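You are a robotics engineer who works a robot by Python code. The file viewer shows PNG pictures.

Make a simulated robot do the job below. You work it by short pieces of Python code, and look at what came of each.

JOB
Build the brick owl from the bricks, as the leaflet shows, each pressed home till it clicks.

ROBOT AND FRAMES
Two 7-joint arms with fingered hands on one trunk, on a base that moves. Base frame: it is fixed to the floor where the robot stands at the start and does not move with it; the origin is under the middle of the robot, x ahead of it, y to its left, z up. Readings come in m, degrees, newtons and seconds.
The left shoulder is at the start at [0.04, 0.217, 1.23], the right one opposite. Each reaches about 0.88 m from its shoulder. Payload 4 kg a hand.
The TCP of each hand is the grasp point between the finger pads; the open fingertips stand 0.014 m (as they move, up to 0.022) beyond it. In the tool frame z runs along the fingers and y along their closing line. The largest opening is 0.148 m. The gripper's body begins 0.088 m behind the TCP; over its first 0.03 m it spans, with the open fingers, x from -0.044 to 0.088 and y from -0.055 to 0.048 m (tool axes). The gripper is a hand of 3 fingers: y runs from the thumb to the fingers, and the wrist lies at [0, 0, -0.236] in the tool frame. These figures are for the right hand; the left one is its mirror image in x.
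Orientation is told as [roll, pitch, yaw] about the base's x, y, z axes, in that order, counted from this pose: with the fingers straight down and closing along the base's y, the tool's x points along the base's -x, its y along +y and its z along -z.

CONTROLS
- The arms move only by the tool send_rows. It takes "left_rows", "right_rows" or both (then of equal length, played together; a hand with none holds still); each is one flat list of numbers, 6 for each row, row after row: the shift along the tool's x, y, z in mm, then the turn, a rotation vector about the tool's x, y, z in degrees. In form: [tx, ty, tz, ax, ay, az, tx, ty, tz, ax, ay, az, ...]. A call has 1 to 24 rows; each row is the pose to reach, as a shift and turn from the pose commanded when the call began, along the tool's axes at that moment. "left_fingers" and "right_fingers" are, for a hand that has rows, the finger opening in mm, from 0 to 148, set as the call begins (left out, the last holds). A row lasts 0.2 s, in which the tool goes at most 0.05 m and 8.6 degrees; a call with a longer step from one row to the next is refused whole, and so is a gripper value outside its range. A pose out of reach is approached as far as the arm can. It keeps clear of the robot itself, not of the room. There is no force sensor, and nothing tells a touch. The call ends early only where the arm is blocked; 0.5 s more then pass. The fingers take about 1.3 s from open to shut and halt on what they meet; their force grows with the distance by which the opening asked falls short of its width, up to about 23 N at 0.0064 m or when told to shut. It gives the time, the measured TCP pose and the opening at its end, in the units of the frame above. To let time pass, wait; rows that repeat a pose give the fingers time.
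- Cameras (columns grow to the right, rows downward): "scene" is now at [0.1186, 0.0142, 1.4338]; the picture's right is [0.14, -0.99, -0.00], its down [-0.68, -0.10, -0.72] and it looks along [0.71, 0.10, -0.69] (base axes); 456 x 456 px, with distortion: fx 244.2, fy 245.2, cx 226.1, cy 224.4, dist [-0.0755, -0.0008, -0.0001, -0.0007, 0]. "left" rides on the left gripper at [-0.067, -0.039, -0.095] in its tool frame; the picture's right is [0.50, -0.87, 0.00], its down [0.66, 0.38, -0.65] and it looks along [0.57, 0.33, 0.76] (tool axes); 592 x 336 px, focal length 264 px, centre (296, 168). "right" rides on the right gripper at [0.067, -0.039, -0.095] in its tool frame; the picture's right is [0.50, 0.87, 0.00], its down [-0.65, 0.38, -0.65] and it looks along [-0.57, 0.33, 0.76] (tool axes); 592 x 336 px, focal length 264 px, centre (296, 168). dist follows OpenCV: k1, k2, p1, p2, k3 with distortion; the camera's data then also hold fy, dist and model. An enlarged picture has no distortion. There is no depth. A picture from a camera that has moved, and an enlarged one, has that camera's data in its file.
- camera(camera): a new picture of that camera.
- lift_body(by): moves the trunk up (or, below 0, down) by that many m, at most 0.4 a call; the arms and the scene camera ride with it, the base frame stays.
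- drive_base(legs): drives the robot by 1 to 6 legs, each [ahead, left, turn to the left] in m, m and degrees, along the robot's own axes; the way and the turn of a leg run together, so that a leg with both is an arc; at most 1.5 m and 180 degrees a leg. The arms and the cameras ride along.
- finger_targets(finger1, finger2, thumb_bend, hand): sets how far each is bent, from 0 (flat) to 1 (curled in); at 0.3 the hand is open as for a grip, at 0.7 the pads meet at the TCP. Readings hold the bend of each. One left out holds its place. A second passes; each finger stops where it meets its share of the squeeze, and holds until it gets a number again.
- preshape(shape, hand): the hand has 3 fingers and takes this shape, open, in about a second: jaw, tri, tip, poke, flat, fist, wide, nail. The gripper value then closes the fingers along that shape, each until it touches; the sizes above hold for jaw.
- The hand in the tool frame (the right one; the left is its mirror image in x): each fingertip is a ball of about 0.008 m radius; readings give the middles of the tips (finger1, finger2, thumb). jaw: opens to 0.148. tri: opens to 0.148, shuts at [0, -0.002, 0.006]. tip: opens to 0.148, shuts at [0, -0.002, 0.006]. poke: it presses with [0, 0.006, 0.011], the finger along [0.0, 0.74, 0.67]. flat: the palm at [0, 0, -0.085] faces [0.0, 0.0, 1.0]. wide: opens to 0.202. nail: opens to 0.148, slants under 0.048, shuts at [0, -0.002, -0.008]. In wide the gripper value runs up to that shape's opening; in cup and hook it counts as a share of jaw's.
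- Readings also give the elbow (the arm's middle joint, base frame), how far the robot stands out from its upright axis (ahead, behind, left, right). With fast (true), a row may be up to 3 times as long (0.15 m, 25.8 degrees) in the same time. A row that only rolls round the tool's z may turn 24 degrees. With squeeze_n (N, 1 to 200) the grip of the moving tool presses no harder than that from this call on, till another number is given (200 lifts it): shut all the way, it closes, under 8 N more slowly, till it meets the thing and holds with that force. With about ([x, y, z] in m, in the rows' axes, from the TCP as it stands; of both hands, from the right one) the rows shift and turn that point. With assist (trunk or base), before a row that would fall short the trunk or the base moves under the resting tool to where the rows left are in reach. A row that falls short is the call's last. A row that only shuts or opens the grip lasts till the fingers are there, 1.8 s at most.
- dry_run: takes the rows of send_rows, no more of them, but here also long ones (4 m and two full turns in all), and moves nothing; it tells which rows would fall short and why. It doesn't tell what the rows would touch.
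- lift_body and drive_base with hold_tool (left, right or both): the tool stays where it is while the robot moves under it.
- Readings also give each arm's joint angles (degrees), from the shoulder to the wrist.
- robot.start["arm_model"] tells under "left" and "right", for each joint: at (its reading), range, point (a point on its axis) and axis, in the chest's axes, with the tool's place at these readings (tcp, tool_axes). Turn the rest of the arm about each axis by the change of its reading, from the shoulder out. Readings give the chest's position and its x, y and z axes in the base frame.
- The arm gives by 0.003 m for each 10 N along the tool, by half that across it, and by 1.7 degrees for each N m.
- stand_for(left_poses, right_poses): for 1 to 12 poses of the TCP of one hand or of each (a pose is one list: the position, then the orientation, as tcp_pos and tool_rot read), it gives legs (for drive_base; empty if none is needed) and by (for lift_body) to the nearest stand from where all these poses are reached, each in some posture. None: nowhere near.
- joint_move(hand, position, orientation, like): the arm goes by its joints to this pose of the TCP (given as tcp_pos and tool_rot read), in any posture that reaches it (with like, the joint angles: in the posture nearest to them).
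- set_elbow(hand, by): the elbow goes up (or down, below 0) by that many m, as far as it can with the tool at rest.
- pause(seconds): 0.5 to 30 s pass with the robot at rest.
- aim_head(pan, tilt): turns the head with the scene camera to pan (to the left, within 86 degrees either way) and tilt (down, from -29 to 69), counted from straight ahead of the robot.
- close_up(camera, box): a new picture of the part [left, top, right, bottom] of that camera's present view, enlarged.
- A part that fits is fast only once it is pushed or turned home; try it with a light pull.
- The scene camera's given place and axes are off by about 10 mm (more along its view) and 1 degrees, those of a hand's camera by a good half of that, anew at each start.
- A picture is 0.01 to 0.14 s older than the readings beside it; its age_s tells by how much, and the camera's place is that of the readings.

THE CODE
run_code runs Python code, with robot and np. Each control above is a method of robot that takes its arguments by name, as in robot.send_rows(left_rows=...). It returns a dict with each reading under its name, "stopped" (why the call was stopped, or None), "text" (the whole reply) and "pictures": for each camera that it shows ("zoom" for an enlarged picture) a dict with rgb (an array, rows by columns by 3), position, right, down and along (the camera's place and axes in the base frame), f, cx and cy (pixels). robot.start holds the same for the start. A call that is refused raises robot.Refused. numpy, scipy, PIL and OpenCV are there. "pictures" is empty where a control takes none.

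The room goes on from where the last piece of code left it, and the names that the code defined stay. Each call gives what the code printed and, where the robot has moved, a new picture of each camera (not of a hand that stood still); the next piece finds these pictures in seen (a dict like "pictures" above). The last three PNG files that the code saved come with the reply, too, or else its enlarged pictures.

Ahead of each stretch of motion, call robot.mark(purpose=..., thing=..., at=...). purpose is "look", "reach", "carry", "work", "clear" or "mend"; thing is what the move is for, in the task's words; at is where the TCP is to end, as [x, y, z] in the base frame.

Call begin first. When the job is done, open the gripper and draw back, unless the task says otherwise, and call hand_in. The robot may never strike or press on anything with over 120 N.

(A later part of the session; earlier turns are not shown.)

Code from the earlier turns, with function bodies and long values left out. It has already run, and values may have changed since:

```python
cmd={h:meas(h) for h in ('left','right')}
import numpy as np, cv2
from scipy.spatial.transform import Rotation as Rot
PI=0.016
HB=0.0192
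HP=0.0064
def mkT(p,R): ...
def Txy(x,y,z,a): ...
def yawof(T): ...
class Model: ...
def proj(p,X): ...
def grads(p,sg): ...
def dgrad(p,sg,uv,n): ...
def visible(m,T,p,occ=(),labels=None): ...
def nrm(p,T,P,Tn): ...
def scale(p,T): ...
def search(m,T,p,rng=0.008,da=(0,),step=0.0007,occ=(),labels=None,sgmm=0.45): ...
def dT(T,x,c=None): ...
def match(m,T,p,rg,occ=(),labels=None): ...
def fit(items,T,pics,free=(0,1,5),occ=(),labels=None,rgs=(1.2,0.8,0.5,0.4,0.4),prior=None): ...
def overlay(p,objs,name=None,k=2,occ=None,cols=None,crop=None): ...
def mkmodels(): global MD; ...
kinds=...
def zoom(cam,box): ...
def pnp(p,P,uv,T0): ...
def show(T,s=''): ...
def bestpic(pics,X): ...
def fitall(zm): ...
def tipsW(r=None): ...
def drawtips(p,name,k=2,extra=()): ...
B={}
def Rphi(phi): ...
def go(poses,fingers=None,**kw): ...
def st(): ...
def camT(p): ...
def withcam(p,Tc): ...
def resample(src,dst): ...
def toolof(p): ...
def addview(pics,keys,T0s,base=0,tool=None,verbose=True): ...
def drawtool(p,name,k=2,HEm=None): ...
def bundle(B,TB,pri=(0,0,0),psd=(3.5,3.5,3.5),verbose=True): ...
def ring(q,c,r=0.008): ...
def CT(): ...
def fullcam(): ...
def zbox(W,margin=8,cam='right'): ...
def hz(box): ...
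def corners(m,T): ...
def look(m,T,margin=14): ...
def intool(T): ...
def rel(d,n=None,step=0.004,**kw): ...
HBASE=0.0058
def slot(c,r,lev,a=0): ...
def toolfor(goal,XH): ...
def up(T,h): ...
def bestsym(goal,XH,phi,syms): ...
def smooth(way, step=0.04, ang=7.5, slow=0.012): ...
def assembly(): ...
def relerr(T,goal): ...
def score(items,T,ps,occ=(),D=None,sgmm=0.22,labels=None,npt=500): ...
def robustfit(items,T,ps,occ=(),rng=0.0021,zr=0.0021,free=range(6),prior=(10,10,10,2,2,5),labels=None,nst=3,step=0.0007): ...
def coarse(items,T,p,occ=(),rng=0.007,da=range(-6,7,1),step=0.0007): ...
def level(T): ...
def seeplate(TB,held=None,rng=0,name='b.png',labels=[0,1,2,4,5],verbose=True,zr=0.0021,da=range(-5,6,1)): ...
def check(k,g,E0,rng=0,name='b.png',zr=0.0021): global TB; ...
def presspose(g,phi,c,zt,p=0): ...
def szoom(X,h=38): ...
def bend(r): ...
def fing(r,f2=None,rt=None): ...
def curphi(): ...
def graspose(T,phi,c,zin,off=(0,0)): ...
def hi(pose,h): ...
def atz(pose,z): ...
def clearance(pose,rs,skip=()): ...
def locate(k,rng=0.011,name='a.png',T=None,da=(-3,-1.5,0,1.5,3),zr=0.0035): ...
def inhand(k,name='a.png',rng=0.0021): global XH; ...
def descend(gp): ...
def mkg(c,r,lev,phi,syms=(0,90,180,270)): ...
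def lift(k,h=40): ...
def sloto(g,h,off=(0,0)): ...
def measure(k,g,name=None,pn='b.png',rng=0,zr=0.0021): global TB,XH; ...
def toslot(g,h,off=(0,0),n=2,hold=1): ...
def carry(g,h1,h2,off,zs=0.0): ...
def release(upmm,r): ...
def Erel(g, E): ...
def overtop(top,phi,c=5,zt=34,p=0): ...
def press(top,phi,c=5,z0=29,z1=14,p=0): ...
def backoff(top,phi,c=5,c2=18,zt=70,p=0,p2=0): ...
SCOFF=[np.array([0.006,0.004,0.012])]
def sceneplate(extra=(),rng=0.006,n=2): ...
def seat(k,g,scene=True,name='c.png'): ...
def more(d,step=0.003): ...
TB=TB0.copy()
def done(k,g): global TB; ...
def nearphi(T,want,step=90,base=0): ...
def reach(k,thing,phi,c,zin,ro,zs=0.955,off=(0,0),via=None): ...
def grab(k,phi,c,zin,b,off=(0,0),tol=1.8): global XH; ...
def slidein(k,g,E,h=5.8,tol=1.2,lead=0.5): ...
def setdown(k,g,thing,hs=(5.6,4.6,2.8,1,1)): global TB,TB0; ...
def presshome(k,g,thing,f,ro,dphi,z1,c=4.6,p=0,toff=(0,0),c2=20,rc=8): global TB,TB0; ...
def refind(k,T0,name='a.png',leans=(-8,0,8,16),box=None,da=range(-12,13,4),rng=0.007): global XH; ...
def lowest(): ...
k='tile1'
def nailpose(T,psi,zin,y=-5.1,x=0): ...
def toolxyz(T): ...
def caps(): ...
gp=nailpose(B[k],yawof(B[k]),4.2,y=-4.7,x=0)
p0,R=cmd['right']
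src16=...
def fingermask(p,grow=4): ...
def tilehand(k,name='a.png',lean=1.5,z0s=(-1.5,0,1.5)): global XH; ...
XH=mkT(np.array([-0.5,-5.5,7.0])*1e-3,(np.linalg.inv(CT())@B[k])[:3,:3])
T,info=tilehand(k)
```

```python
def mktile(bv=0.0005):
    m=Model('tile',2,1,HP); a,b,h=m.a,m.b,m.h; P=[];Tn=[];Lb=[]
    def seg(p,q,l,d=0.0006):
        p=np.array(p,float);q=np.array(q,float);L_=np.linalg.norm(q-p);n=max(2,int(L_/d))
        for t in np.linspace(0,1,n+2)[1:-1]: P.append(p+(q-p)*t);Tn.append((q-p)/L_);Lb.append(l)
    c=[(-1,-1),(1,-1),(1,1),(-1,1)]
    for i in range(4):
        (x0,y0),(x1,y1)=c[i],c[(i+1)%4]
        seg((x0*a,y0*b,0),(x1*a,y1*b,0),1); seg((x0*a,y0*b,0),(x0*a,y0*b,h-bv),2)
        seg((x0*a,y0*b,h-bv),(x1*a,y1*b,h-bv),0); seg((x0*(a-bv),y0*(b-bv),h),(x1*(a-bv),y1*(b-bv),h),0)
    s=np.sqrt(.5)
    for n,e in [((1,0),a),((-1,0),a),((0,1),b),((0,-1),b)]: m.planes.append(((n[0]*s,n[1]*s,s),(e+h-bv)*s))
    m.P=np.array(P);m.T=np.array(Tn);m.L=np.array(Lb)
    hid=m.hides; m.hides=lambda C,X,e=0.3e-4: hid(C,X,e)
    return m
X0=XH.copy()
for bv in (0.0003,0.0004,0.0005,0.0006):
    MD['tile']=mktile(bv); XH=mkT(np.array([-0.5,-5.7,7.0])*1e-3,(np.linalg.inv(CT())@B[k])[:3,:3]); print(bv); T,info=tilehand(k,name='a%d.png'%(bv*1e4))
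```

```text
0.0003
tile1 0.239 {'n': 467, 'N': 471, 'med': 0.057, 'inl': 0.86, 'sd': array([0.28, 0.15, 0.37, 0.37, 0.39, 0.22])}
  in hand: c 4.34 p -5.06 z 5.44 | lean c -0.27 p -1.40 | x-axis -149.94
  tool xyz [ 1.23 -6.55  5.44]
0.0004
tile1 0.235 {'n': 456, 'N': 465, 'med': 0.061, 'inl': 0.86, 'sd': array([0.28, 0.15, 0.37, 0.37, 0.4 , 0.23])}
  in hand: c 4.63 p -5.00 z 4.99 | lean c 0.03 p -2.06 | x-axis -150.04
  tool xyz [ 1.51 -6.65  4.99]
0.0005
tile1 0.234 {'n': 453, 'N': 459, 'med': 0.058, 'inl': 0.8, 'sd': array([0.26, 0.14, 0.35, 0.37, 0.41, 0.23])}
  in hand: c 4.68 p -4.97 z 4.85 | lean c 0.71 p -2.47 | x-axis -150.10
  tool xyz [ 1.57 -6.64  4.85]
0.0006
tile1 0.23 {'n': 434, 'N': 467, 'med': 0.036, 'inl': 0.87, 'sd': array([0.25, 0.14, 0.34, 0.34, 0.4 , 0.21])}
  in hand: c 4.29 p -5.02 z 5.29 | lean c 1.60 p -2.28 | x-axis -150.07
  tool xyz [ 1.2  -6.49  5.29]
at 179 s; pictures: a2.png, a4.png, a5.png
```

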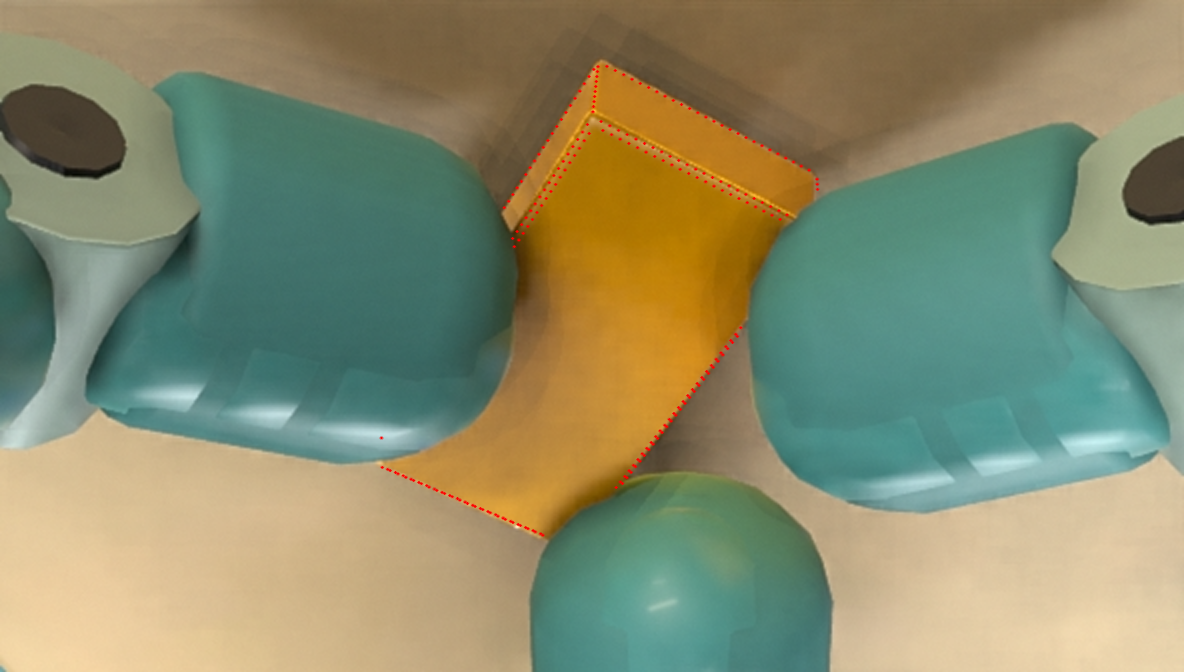

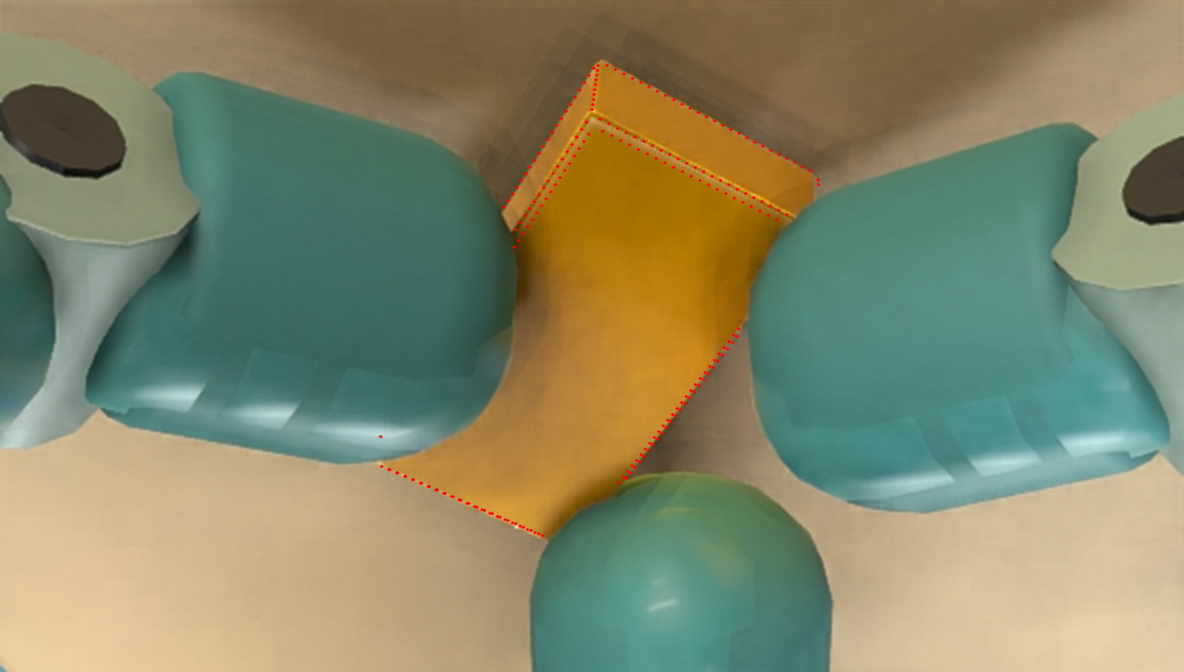

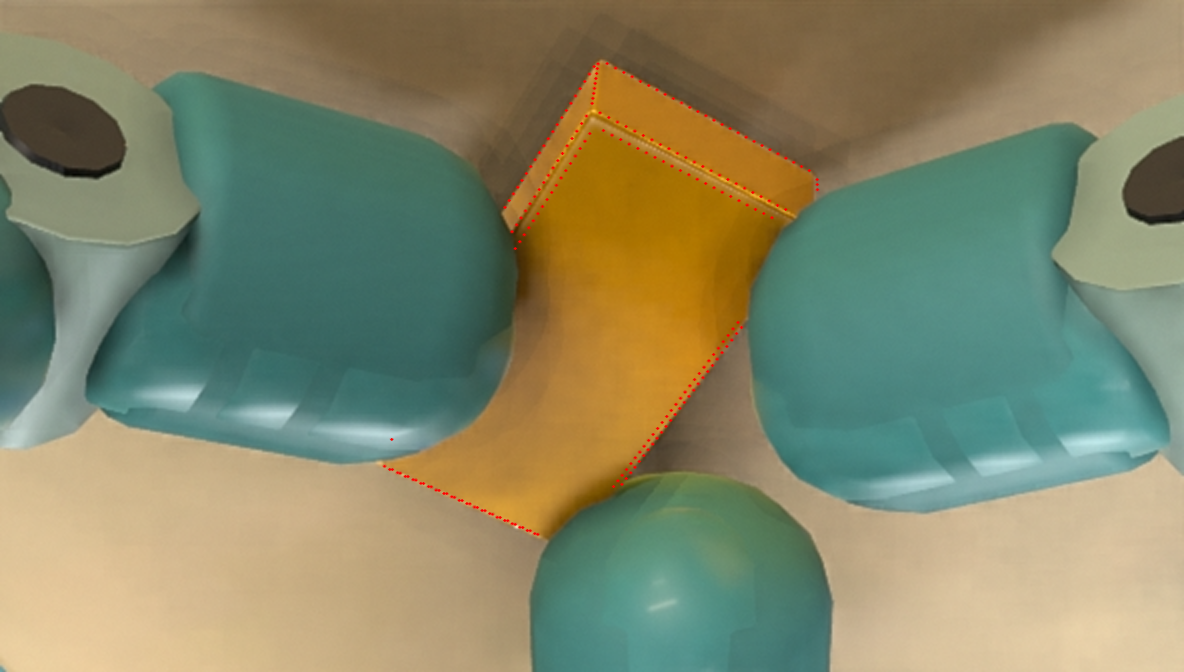

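```python
MD['tile']=mktile(0.0006)
g=mkg(2.5,1,1,-79,syms=(0,180)); print(g)
robot.mark(purpose='carry',thing='yellow tile',at=[float(x) for x in toolfor(slot(*g),XH)[0]])
carry(g,40,10,(0,0)); st()
def measure_t(k,g,rng=0,pn='b.png',zr=0.0021,lean=1.5):
    global TB
    T,info=tilehand(k,lean=lean); TB=seeplate(TB,(MD[kinds[k]],T),rng=rng,name=pn,zr=zr)
    E=np.linalg.inv(slot(*g[:3],0))@T@Txy(0,0,0,-g[3])
    print('  brick vs slot (plate axes): mm',(E[:3,3]*1000).round(2),'deg',Rot.from_matrix(E[:3,:3]).as_rotvec(degrees=True).round(2)); return T,E
T,E=measure_t(k,g,rng=0.007)
Ts_,ps,info=sceneplate([(MD['tile'],np.linalg.inv(TB)@T)]); print(info,SCOFF)
q=dict(ps[0]); q['caps']=[]
overlay(q,[(MD['tile'],Ts_@np.linalg.inv(TB)@T)],'c.png',k=4,crop=(200,400,1400,1400))
```

```text
(2.5, 1, 1, 180)
tcp [673.6 328.9 898.8] err [ 0.1 -0.1  2.9] roterr [-0.15  0.03 -0.03] rot [-2.8, 0.4, 70.7] w 0.0184 bend [0.71, 0.71, 0.57]
 tips r [16.7 15.3 19. ] z [-8.5 -8.3 -8.2] q [83.5, 5.9, -98.0, 76.2, -126.7, 98.1, 90.8] t 182.1
tile1 0.152 {'n': 397, 'N': 544, 'med': 0.036, 'inl': 0.65, 'sd': array([0.07, 0.33, 0.48, 0.41, 0.48, 0.26])}
  in hand: c -3.23 p -5.39 z 18.90 | lean c -0.14 p -5.56 | x-axis -149.64
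  tool xyz [-5.49 -3.05 18.9 ]
plate [698.05 301.67 855.74] [   0.12    0.08 -109.01]
   {'n': 2812, 'N': 2959, 'med': 0.069, 'inl': 0.77, 'sd': array([0.02, 0.03, 0.04, 0.05, 0.04, 0.02]), 'score': 0.27}
  brick vs slot (plate axes): mm [-7.23 -4.09 -3.59] deg [-2.09 -3.23 -0.81]
{'n': 4778, 'N': 4938, 'med': 0.114, 'inl': 0.59, 'sd': array([0.08, 0.05, 0.11, 0.04, 0.03, 0.02])} [array([-0.0054,  0.0035,  0.0178])]
at 182 s; pictures: scene, right, a.png, b.png, c.png
```

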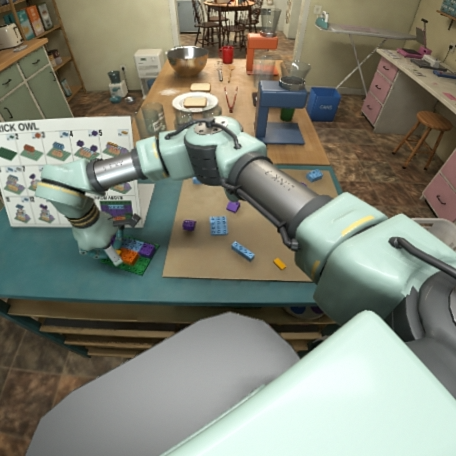

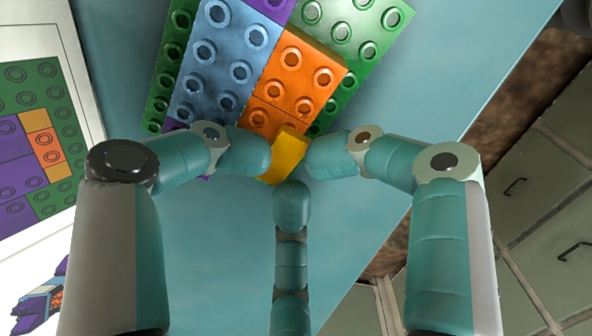

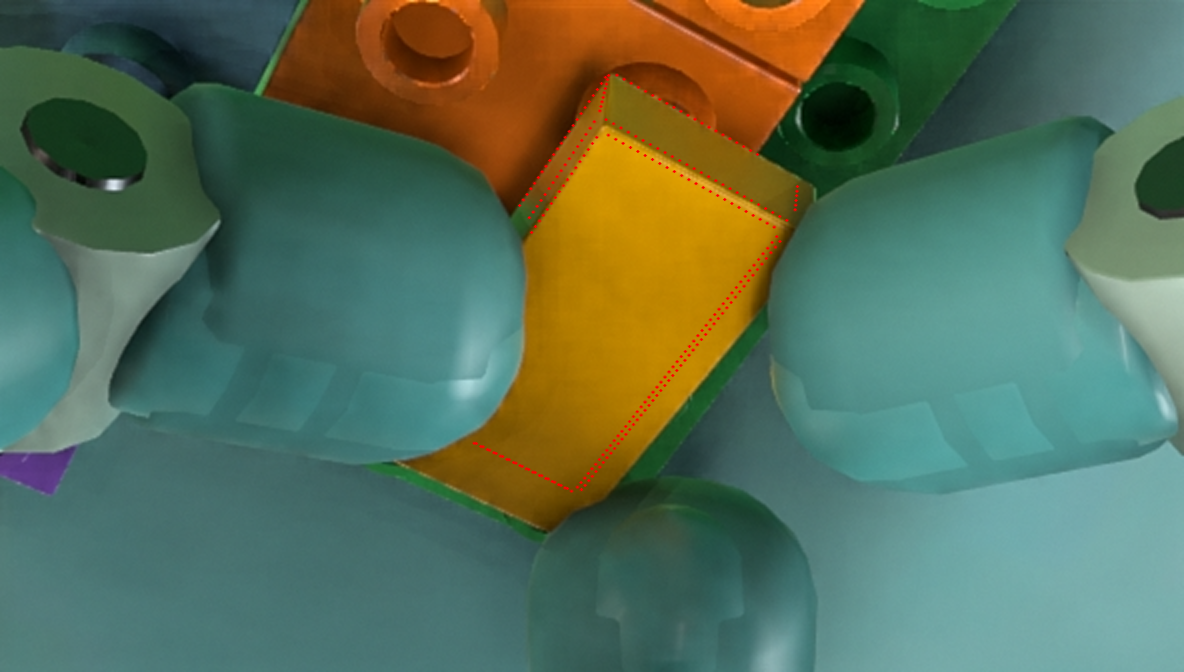

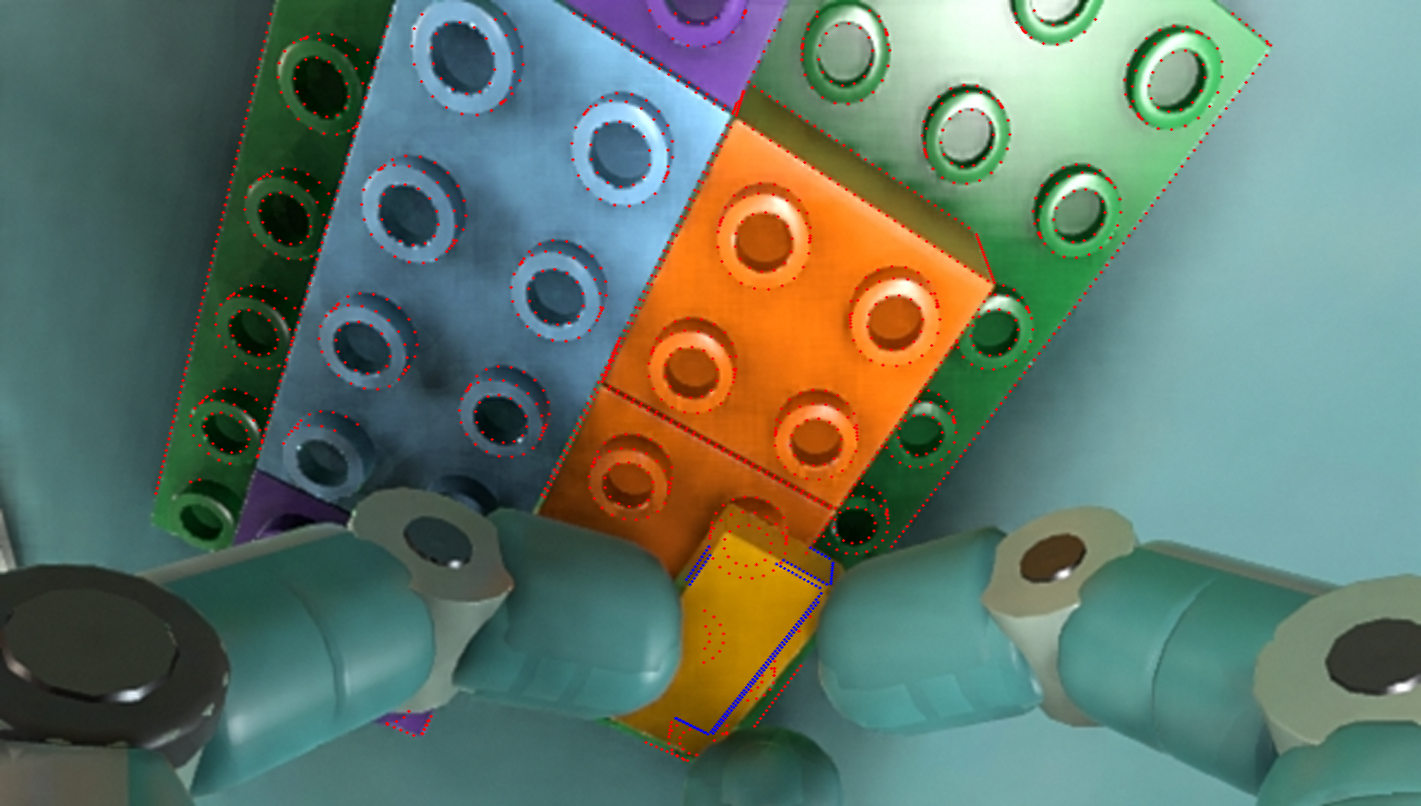

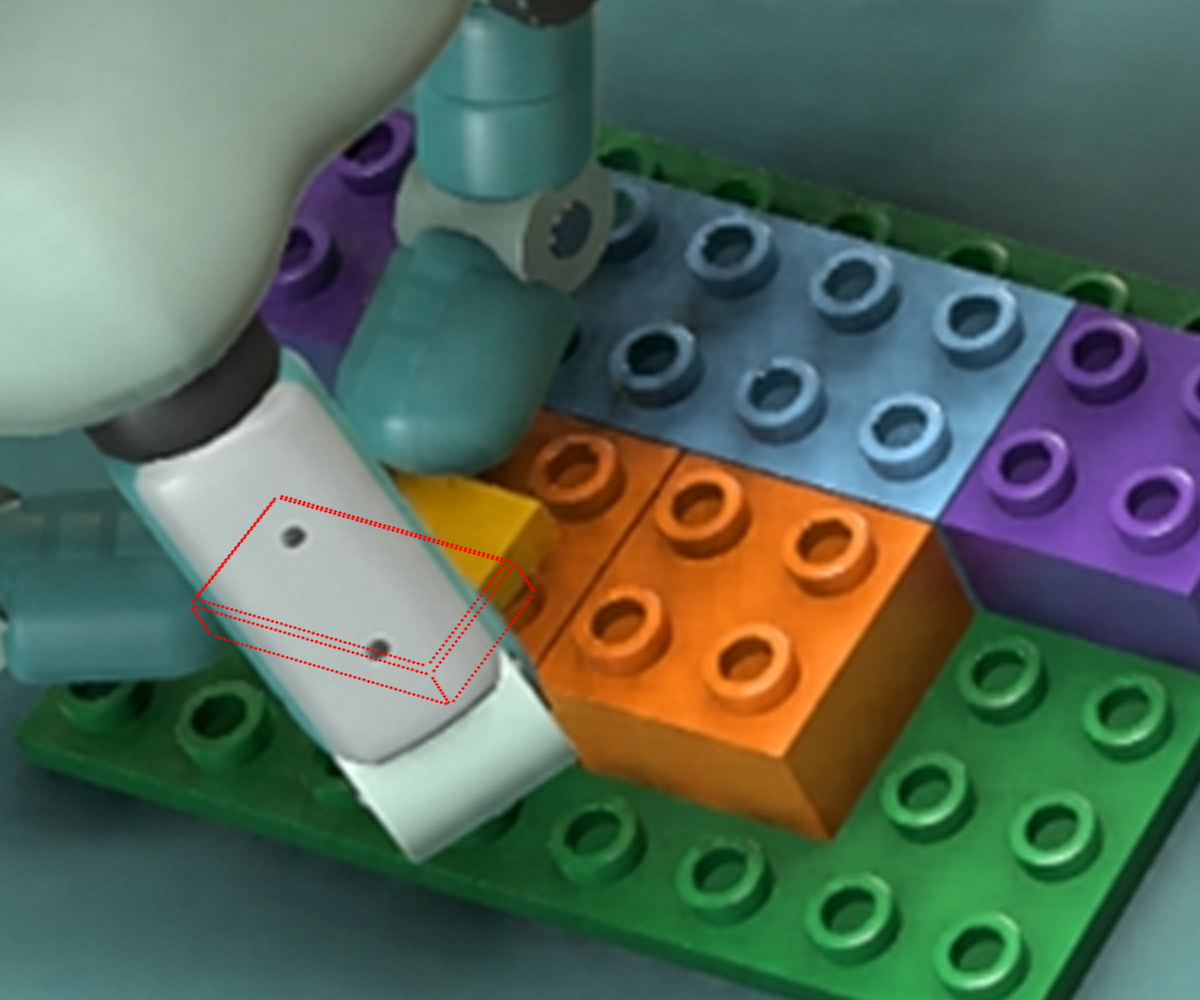

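```python
src17=r'''
def fingermask(p,grow=4):
    I=cv2.GaussianBlur(np.asarray(p['rgb']),(0,0),1.0); H=cv2.cvtColor(I,cv2.COLOR_RGB2HSV)
    m=((H[...,0]>76)&(H[...,0]<98)&(H[...,1]>50)).astype(np.uint8)
    m=cv2.morphologyEx(m,cv2.MORPH_OPEN,np.ones((3,3),np.uint8))
    return cv2.dilate(m,np.ones((2*grow+1,2*grow+1),np.uint8))==0
def huemask(p,lo,hi_,grow=3,smin=120):
    H=cv2.cvtColor(cv2.GaussianBlur(np.asarray(p['rgb']),(0,0),0.7),cv2.COLOR_RGB2HSV)
    m=((H[...,0]>=lo)&(H[...,0]<=hi_)&(H[...,1]>smin)).astype(np.uint8)
    return cv2.dilate(m,np.ones((2*grow+1,2*grow+1),np.uint8))>0
def tilehand(k,name='a.png',lean=1.5,z0s=(-1.2,0,1.2),extra=()):
    global XH
    m=MD[kinds[k]]; T=CT()@XH; ps=[]
    for d in (0,0.3):
        b=zbox(corners(m,T),10); p=hz([b[0]+d,b[1]+d,b[2]+d,b[3]+d]); p['caps']=[(a,b_,0.0092) for a,b_,r in p['caps'][::3]]; ps.append(p)
    C=ps[0]['position']; d=(T[:3,3]-C)/np.linalg.norm(T[:3,3]-C); best=None
    T=coarse([(m,np.eye(4))],T,ps[0],rng=0.0012,da=(-2,-1,0,1,2),step=0.0003)
    for z0 in z0s:
        T1=T.copy(); T1[:3,3]+=d*z0*1e-3
        T1,info=fit(m,T1,ps+list(extra),free=range(6),rgs=(0.6,0.45,0.35,0.3,0.3),prior=(3,3,3,lean,lean,5)); s=score([(m,np.eye(4))],T1,ps,sgmm=0.12)[0]
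        if best is None or s>best[0]: best=(s,T1,info)
    print(k,round(best[0],3),best[2]); XH=intool(best[1]); toolxyz(best[1])
    if name: overlay(ps[0],[(m,best[1])],name,k=2)
    return best[1],best[2]
'''
exec(src17)
XH=np.linalg.inv(CT())@up(slot(*g),10)
XH=np.linalg.inv(CT())@(Txy(696.85e-3,302.59e-3,855.92e-3,-109.19)@Txy((g[0]-3.5)*PI,(g[1]-2.5)*PI,HBASE+HB+0.010,g[3])); toolxyz(CT()@XH)
T,E=measure_t(k,g,pn=None)
Ts_,ps,info=sceneplate([(MD['tile'],np.linalg.inv(TB)@T)])
q=dict(ps[0]); q['caps']=[]; u,v=proj(q,(Ts_@np.linalg.inv(TB)@T)[:3,3])*8
overlay(q,[(MD['tile'],Ts_@np.linalg.inv(TB)@T)],'c.png',k=8,crop=(int(u-400),int(v-400),int(u+700),int(v+400)))
```

```text
tool xyz [ 1.2  -6.49  5.29]
tile1 0.236 {'n': 500, 'N': 618, 'med': 0.043, 'inl': 0.7, 'sd': array([0.05, 0.25, 0.31, 0.34, 0.46, 0.19])}
  in hand: c 4.44 p -5.19 z 5.72 | lean c -0.27 p -1.23 | x-axis -148.06
  tool xyz [ 1.25 -6.71  5.72]
plate [698.05 301.67 855.72] [   0.14    0.08 -108.99]
   {'n': 2764, 'N': 2868, 'med': 0.071, 'inl': 0.78, 'sd': array([0.02, 0.03, 0.04, 0.05, 0.04, 0.02]), 'score': 0.277}
  brick vs slot (plate axes): mm [-0.56 -1.06  9.82] deg [ 1.73 -1.15 -2.24]
at 182 s; pictures: a.png, c.png
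```

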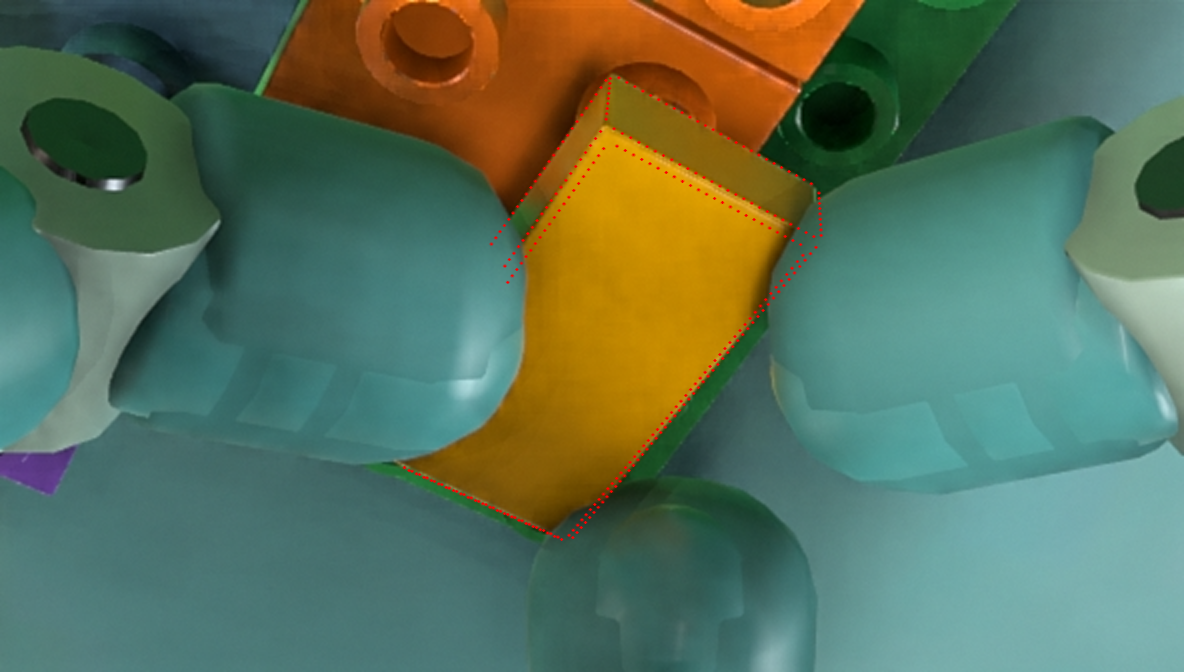

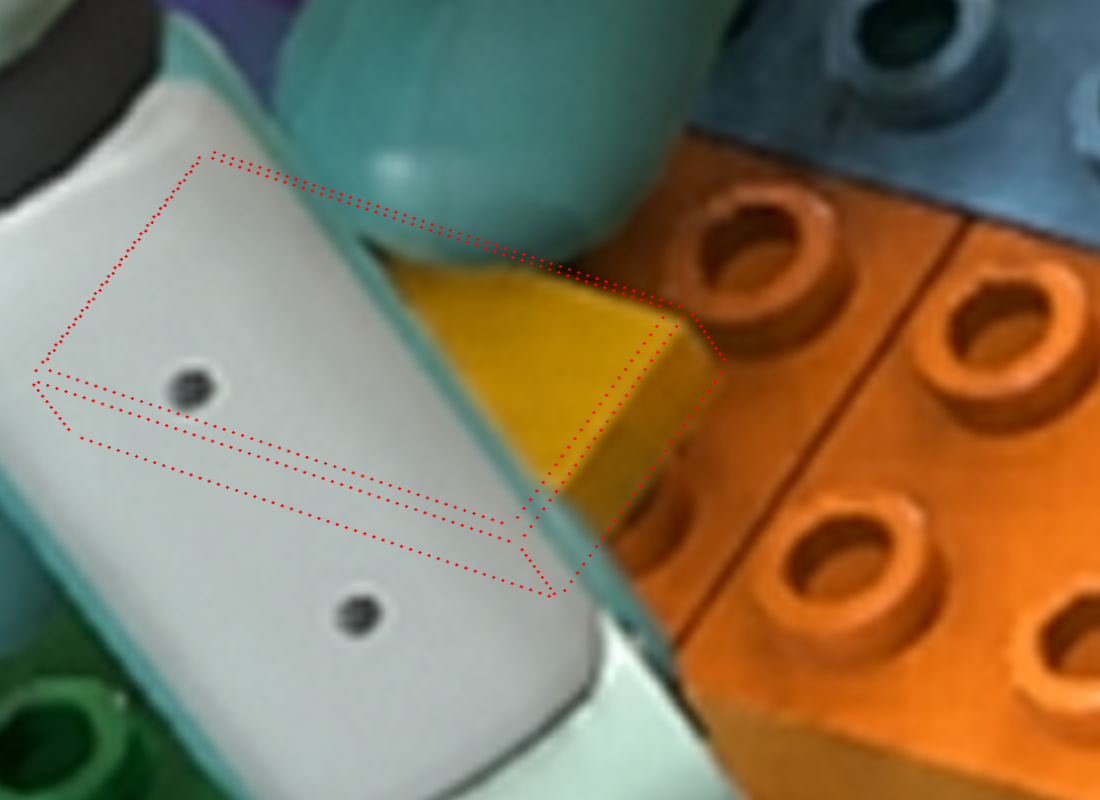

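```python
def tilescene(k,T,name='c.png'):
    Ts_,ps,info=sceneplate([(MD[kinds[k]],np.linalg.inv(TB)@T)])
    q=dict(ps[0]); q['caps']=[]; X=Ts_@np.linalg.inv(TB)@T; u,v=proj(q,X[:3,3])*8
    overlay(q,[(MD[kinds[k]],X)],name,k=8,crop=(max(0,int(u-500)),max(0,int(v-400)),int(u+600),int(v+400)))
toslot(g,5.4,(0.2,0.4),n=3); st()
T,E=measure_t(k,g,pn=None); tilescene(k,T)
```

```text
tcp [673.5 327.6 894.1] err [-1.1  0.2  2.4] roterr [-0.24 -0.38  0.03] rot [-1.5, -0.8, 73.0] w 0.0184 bend [0.71, 0.71, 0.57]
 tips r [16.7 15.3 19. ] z [-8.5 -8.3 -8.2] q [82.6, 7.4, -97.2, 77.2, -126.3, 96.1, 88.8] t 183.2
tile1 0.239 {'n': 505, 'N': 616, 'med': 0.035, 'inl': 0.73, 'sd': array([0.06, 0.26, 0.3 , 0.33, 0.45, 0.19])}
  in hand: c 4.51 p -5.19 z 5.62 | lean c -0.39 p -1.37 | x-axis -148.21
  tool xyz [ 1.31 -6.75  5.62]
plate [697.38 301.72 855.68] [  -0.07   -0.05 -109.12]
   {'n': 2733, 'N': 2806, 'med': 0.072, 'inl': 0.8, 'sd': array([0.01, 0.03, 0.04, 0.05, 0.04, 0.02]), 'score': 0.278}
  brick vs slot (plate axes): mm [0.19 0.96 5.48] deg [ 0.15 -0.05  0.26]
at 183 s; pictures: scene, right, a.png, c.png
```

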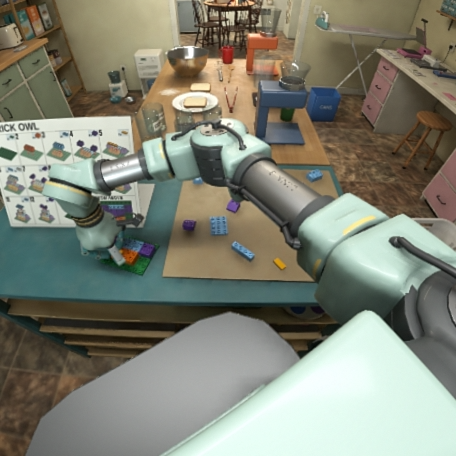

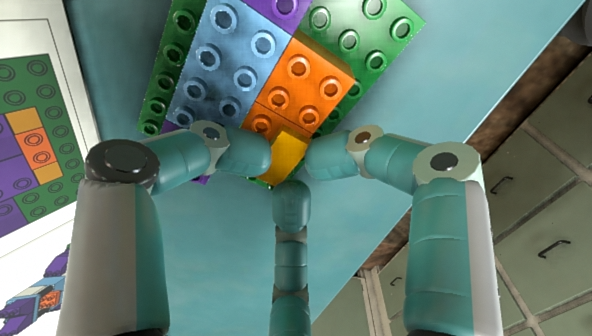

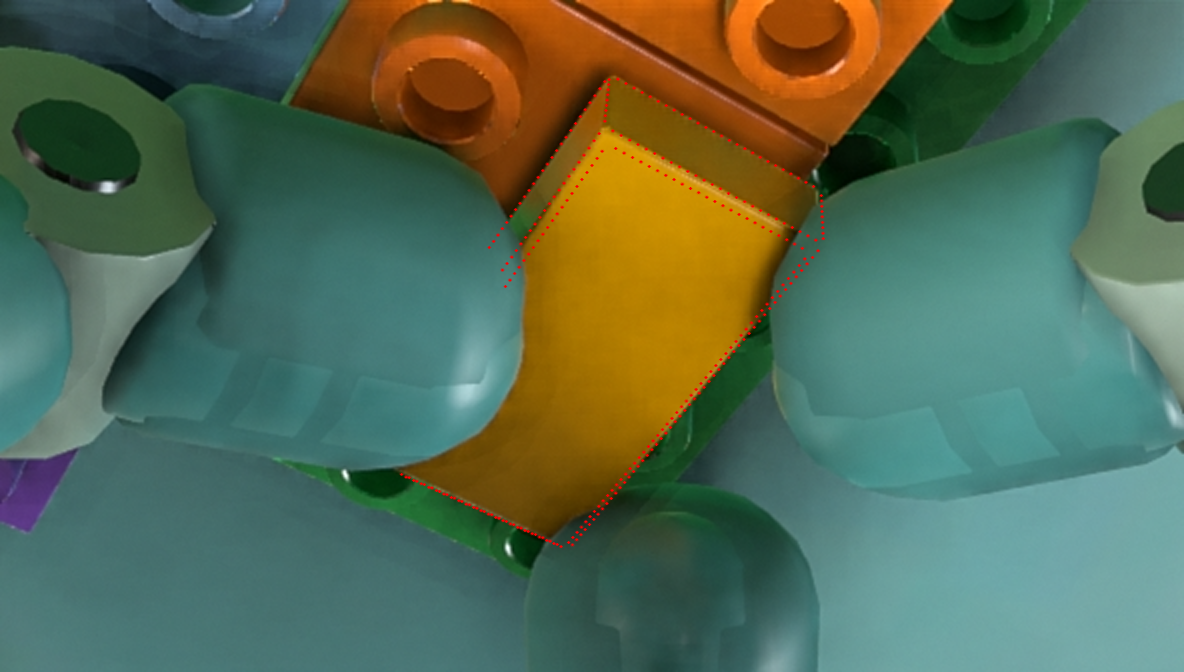

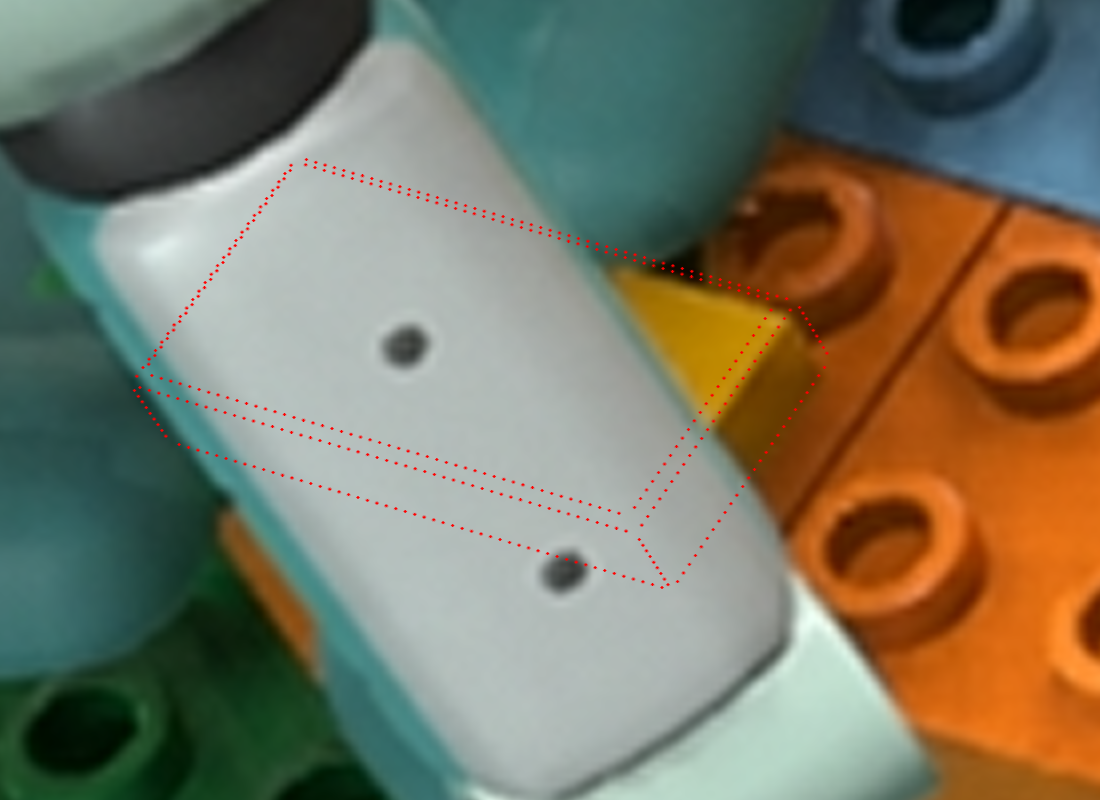

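```python
robot.mark(purpose='work',thing='yellow tile',at=[float(x) for x in toolfor(slot(*g),XH)[0]])
TB0=TB.copy(); go([toolfor(sloto(g,h,(0.1,-0.1)),XH) for h in (5.3,4.8,3.4,2,2)]); st()
TB=up(TB,-1); T,E=measure_t(k,g,pn=None); f=(TB0[2,3]-TB[2,3])/0.0003; print('force',f); tilescene(k,T)
```

```text
tcp [673.1 326.3 890.7] err [-0.6 -1.5  2.5] roterr [ 0.1  -0.12  0.  ] rot [-1.0, -1.1, 72.7] w 0.0189 bend [0.71, 0.71, 0.57]
 tips r [16.7 16.  19. ] z [-8.5 -8.6 -8.2] q [82.1, 7.7, -96.9, 77.5, -126.4, 95.6, 89.3] t 184.2
tile1 0.243 {'n': 476, 'N': 622, 'med': 0.041, 'inl': 0.72, 'sd': array([0.06, 0.28, 0.32, 0.35, 0.5 , 0.19])}
  in hand: c 4.01 p -4.82 z 4.69 | lean c 1.86 p -4.75 | x-axis -148.19
  tool xyz [ 1.06 -6.18  4.69]
plate [696.79 302.29 854.73] [   0.26   -0.31 -109.  ]
   {'n': 2705, 'N': 2777, 'med': 0.07, 'inl': 0.81, 'sd': array([0.01, 0.02, 0.04, 0.05, 0.04, 0.02]), 'score': 0.278}
  brick vs slot (plate axes): mm [0.32 0.25 4.09] deg [-4.39  0.39 -0.12]
force 3.184337656672032
at 184 s; pictures: scene, a.png, c.png
```

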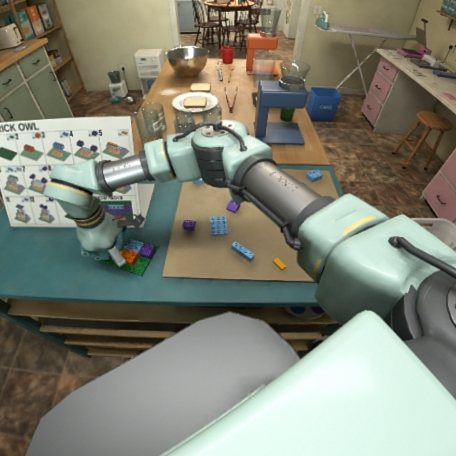

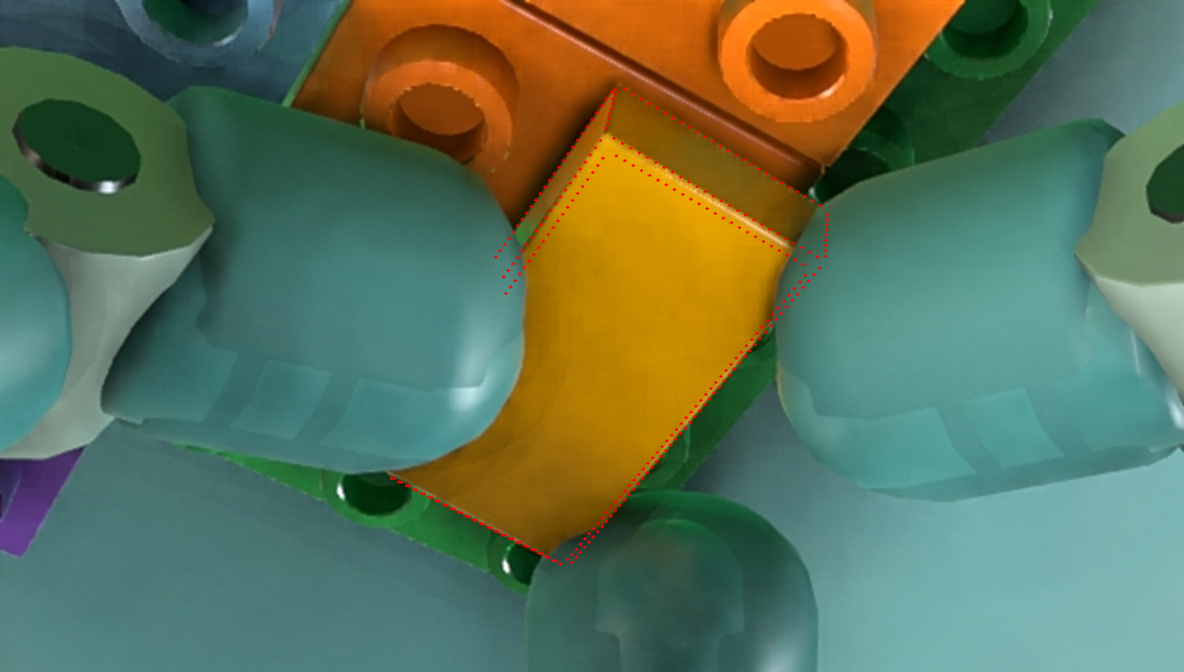

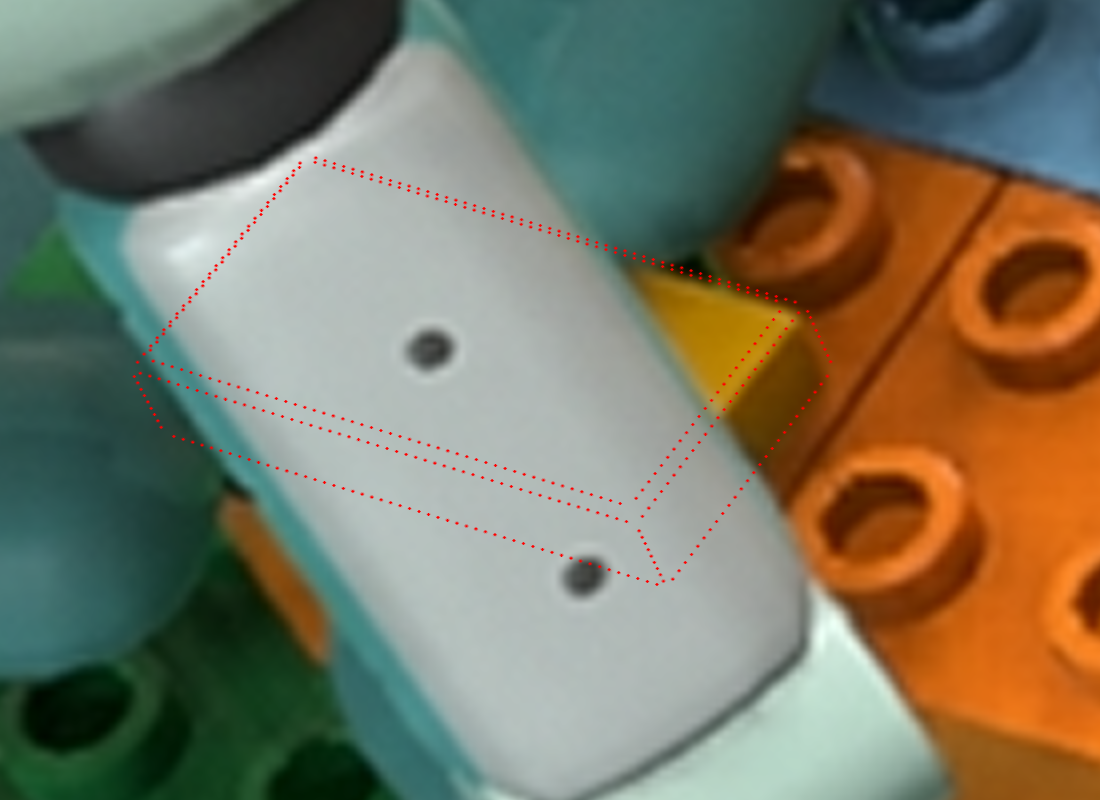

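```python
more(2.2); st()
TB=up(TB,-1.2); T,E=measure_t(k,g,pn=None,lean=4); f=(TB0[2,3]-TB[2,3])/0.0003; print('force',f)
```

```text
tcp [672.8 327.4 888.8] err [-0.9 -0.4  2.8] roterr [ 0.1  -0.12  0.  ] rot [-1.0, -1.1, 72.7] w 0.0194 bend [0.71, 0.71, 0.57]
 tips r [17.  15.3 19. ] z [-7.8 -7.9 -8.2] q [81.9, 7.5, -97.0, 77.1, -126.4, 95.4, 89.2] t 185.3
tile1 0.223 {'n': 458, 'N': 626, 'med': 0.047, 'inl': 0.62, 'sd': array([0.06, 0.3 , 0.33, 0.36, 0.75, 0.23])}
  in hand: c 2.92 p -4.74 z 4.83 | lean c 3.61 p -6.13 | x-axis -147.36
  tool xyz [ 0.16 -5.56  4.83]
plate [696.41 301.92 854.82] [   0.24   -0.34 -109.01]
   {'n': 2615, 'N': 2693, 'med': 0.068, 'inl': 0.81, 'sd': array([0.01, 0.02, 0.04, 0.04, 0.04, 0.02]), 'score': 0.278}
  brick vs slot (plate axes): mm [-1.04 -0.18  1.67] deg [-6.49  1.13 -0.89]
force 2.8779919986332563
at 185 s; pictures: scene, a.png
```

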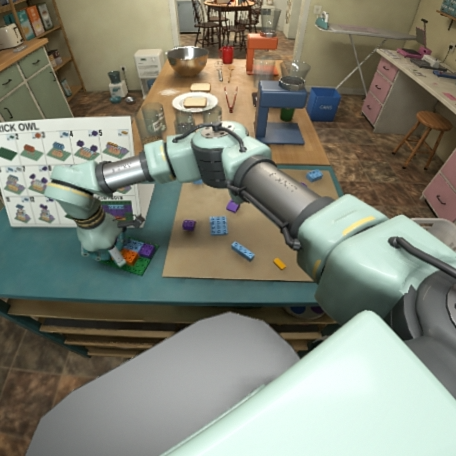

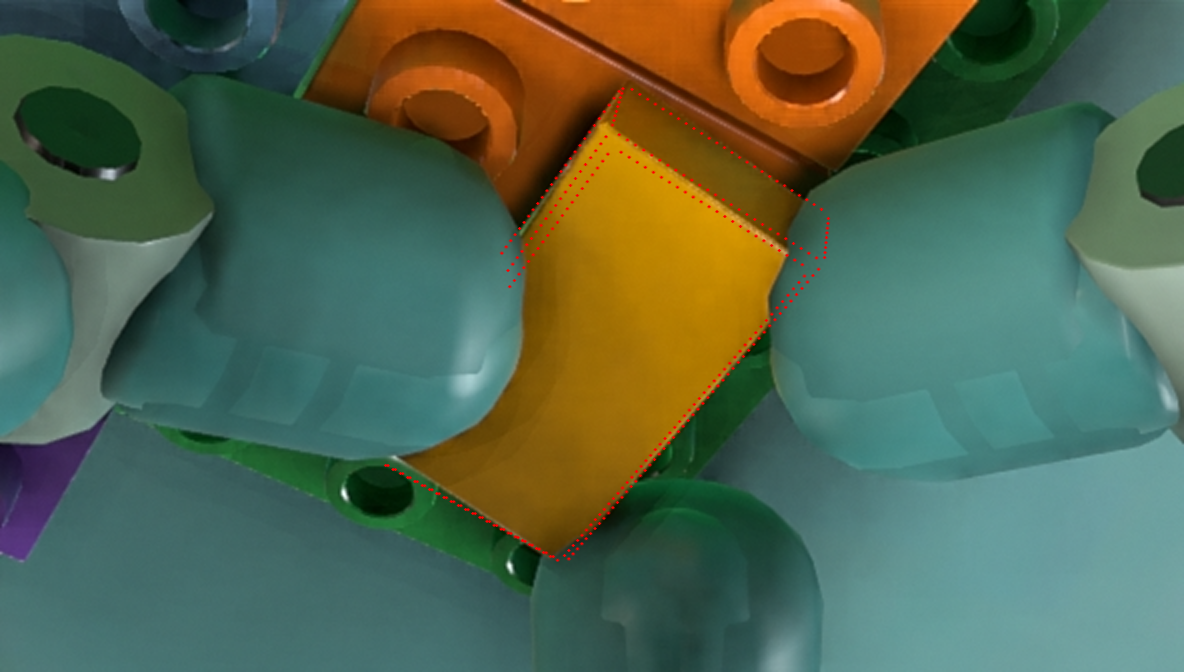

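```python
m=MD['tile']; p=hz(zbox(corners(m,T),10)); p['caps']=[(a,b_,0.0092) for a,b_,r in p['caps'][::3]]
out=[]
for a in (-8,-12,-16,-20,-25):
  for h in (3,4.5):
    T1=slot(*g[:3],0)@mkT([0,0,h*1e-3],Rot.from_euler('x',a,degrees=True).as_matrix())@Txy(0,0,0,g[3])
    T1=coarse([(m,np.eye(4))],T1,p,rng=0.002,da=(-2,-1,0,1,2),step=0.0003)
    T1,info=fit(m,T1,[p],free=range(6),rgs=(0.7,0.5,0.35,0.3,0.3),prior=(3,3,3,5,5,5)); s=score([(m,np.eye(4))],T1,[p],sgmm=0.12)[0]
    E=np.linalg.inv(slot(*g[:3],0))@T1@Txy(0,0,0,-g[3]); out.append((s,T1)); print(a,h,round(s,3),(E[:3,3]*1000).round(2),Rot.from_matrix(E[:3,:3]).as_rotvec(degrees=True).round(1))
T=max(out,key=lambda t:t[0])[1]; XH=intool(T); overlay(p,[(m,T)],'a.png',k=2); tilescene(k,T)
```

```text
-8 3 0.261 [1.05 0.32 4.11] [-14.9  -2.2   0.3]
-8 4.5 0.229 [3.31 2.03 6.64] [-7.1 -1.4 -0.1]
-12 3 0.261 [1.08 0.33 4.15] [-15.   -2.3   0.3]
-12 4.5 0.252 [1.54 0.39 4.31] [-15.2  -0.1  -0.1]
-16 3 0.261 [1.08 0.32 4.14] [-15.1  -2.3   0.3]
-16 4.5 0.252 [1.63 0.41 4.4 ] [-15.4  -0.3  -0.2]
-20 3 0.262 [1.1  0.32 4.17] [-15.2  -2.3   0.3]
-20 4.5 0.252 [1.6  0.45 4.55] [-15.7  -1.5  -0.1]
-25 3 0.238 [1.4  0.22 4.3 ] [-17.2  -1.   -0.1]
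-25 4.5 0.23 [1.28 0.01 4.38] [-19.9  -0.8  -0.2]
  in hand: c 4.97 p -4.10 z 2.29 | lean c 5.17 p -15.21 | x-axis -148.96
at 185 s; pictures: a.png, c.png
```

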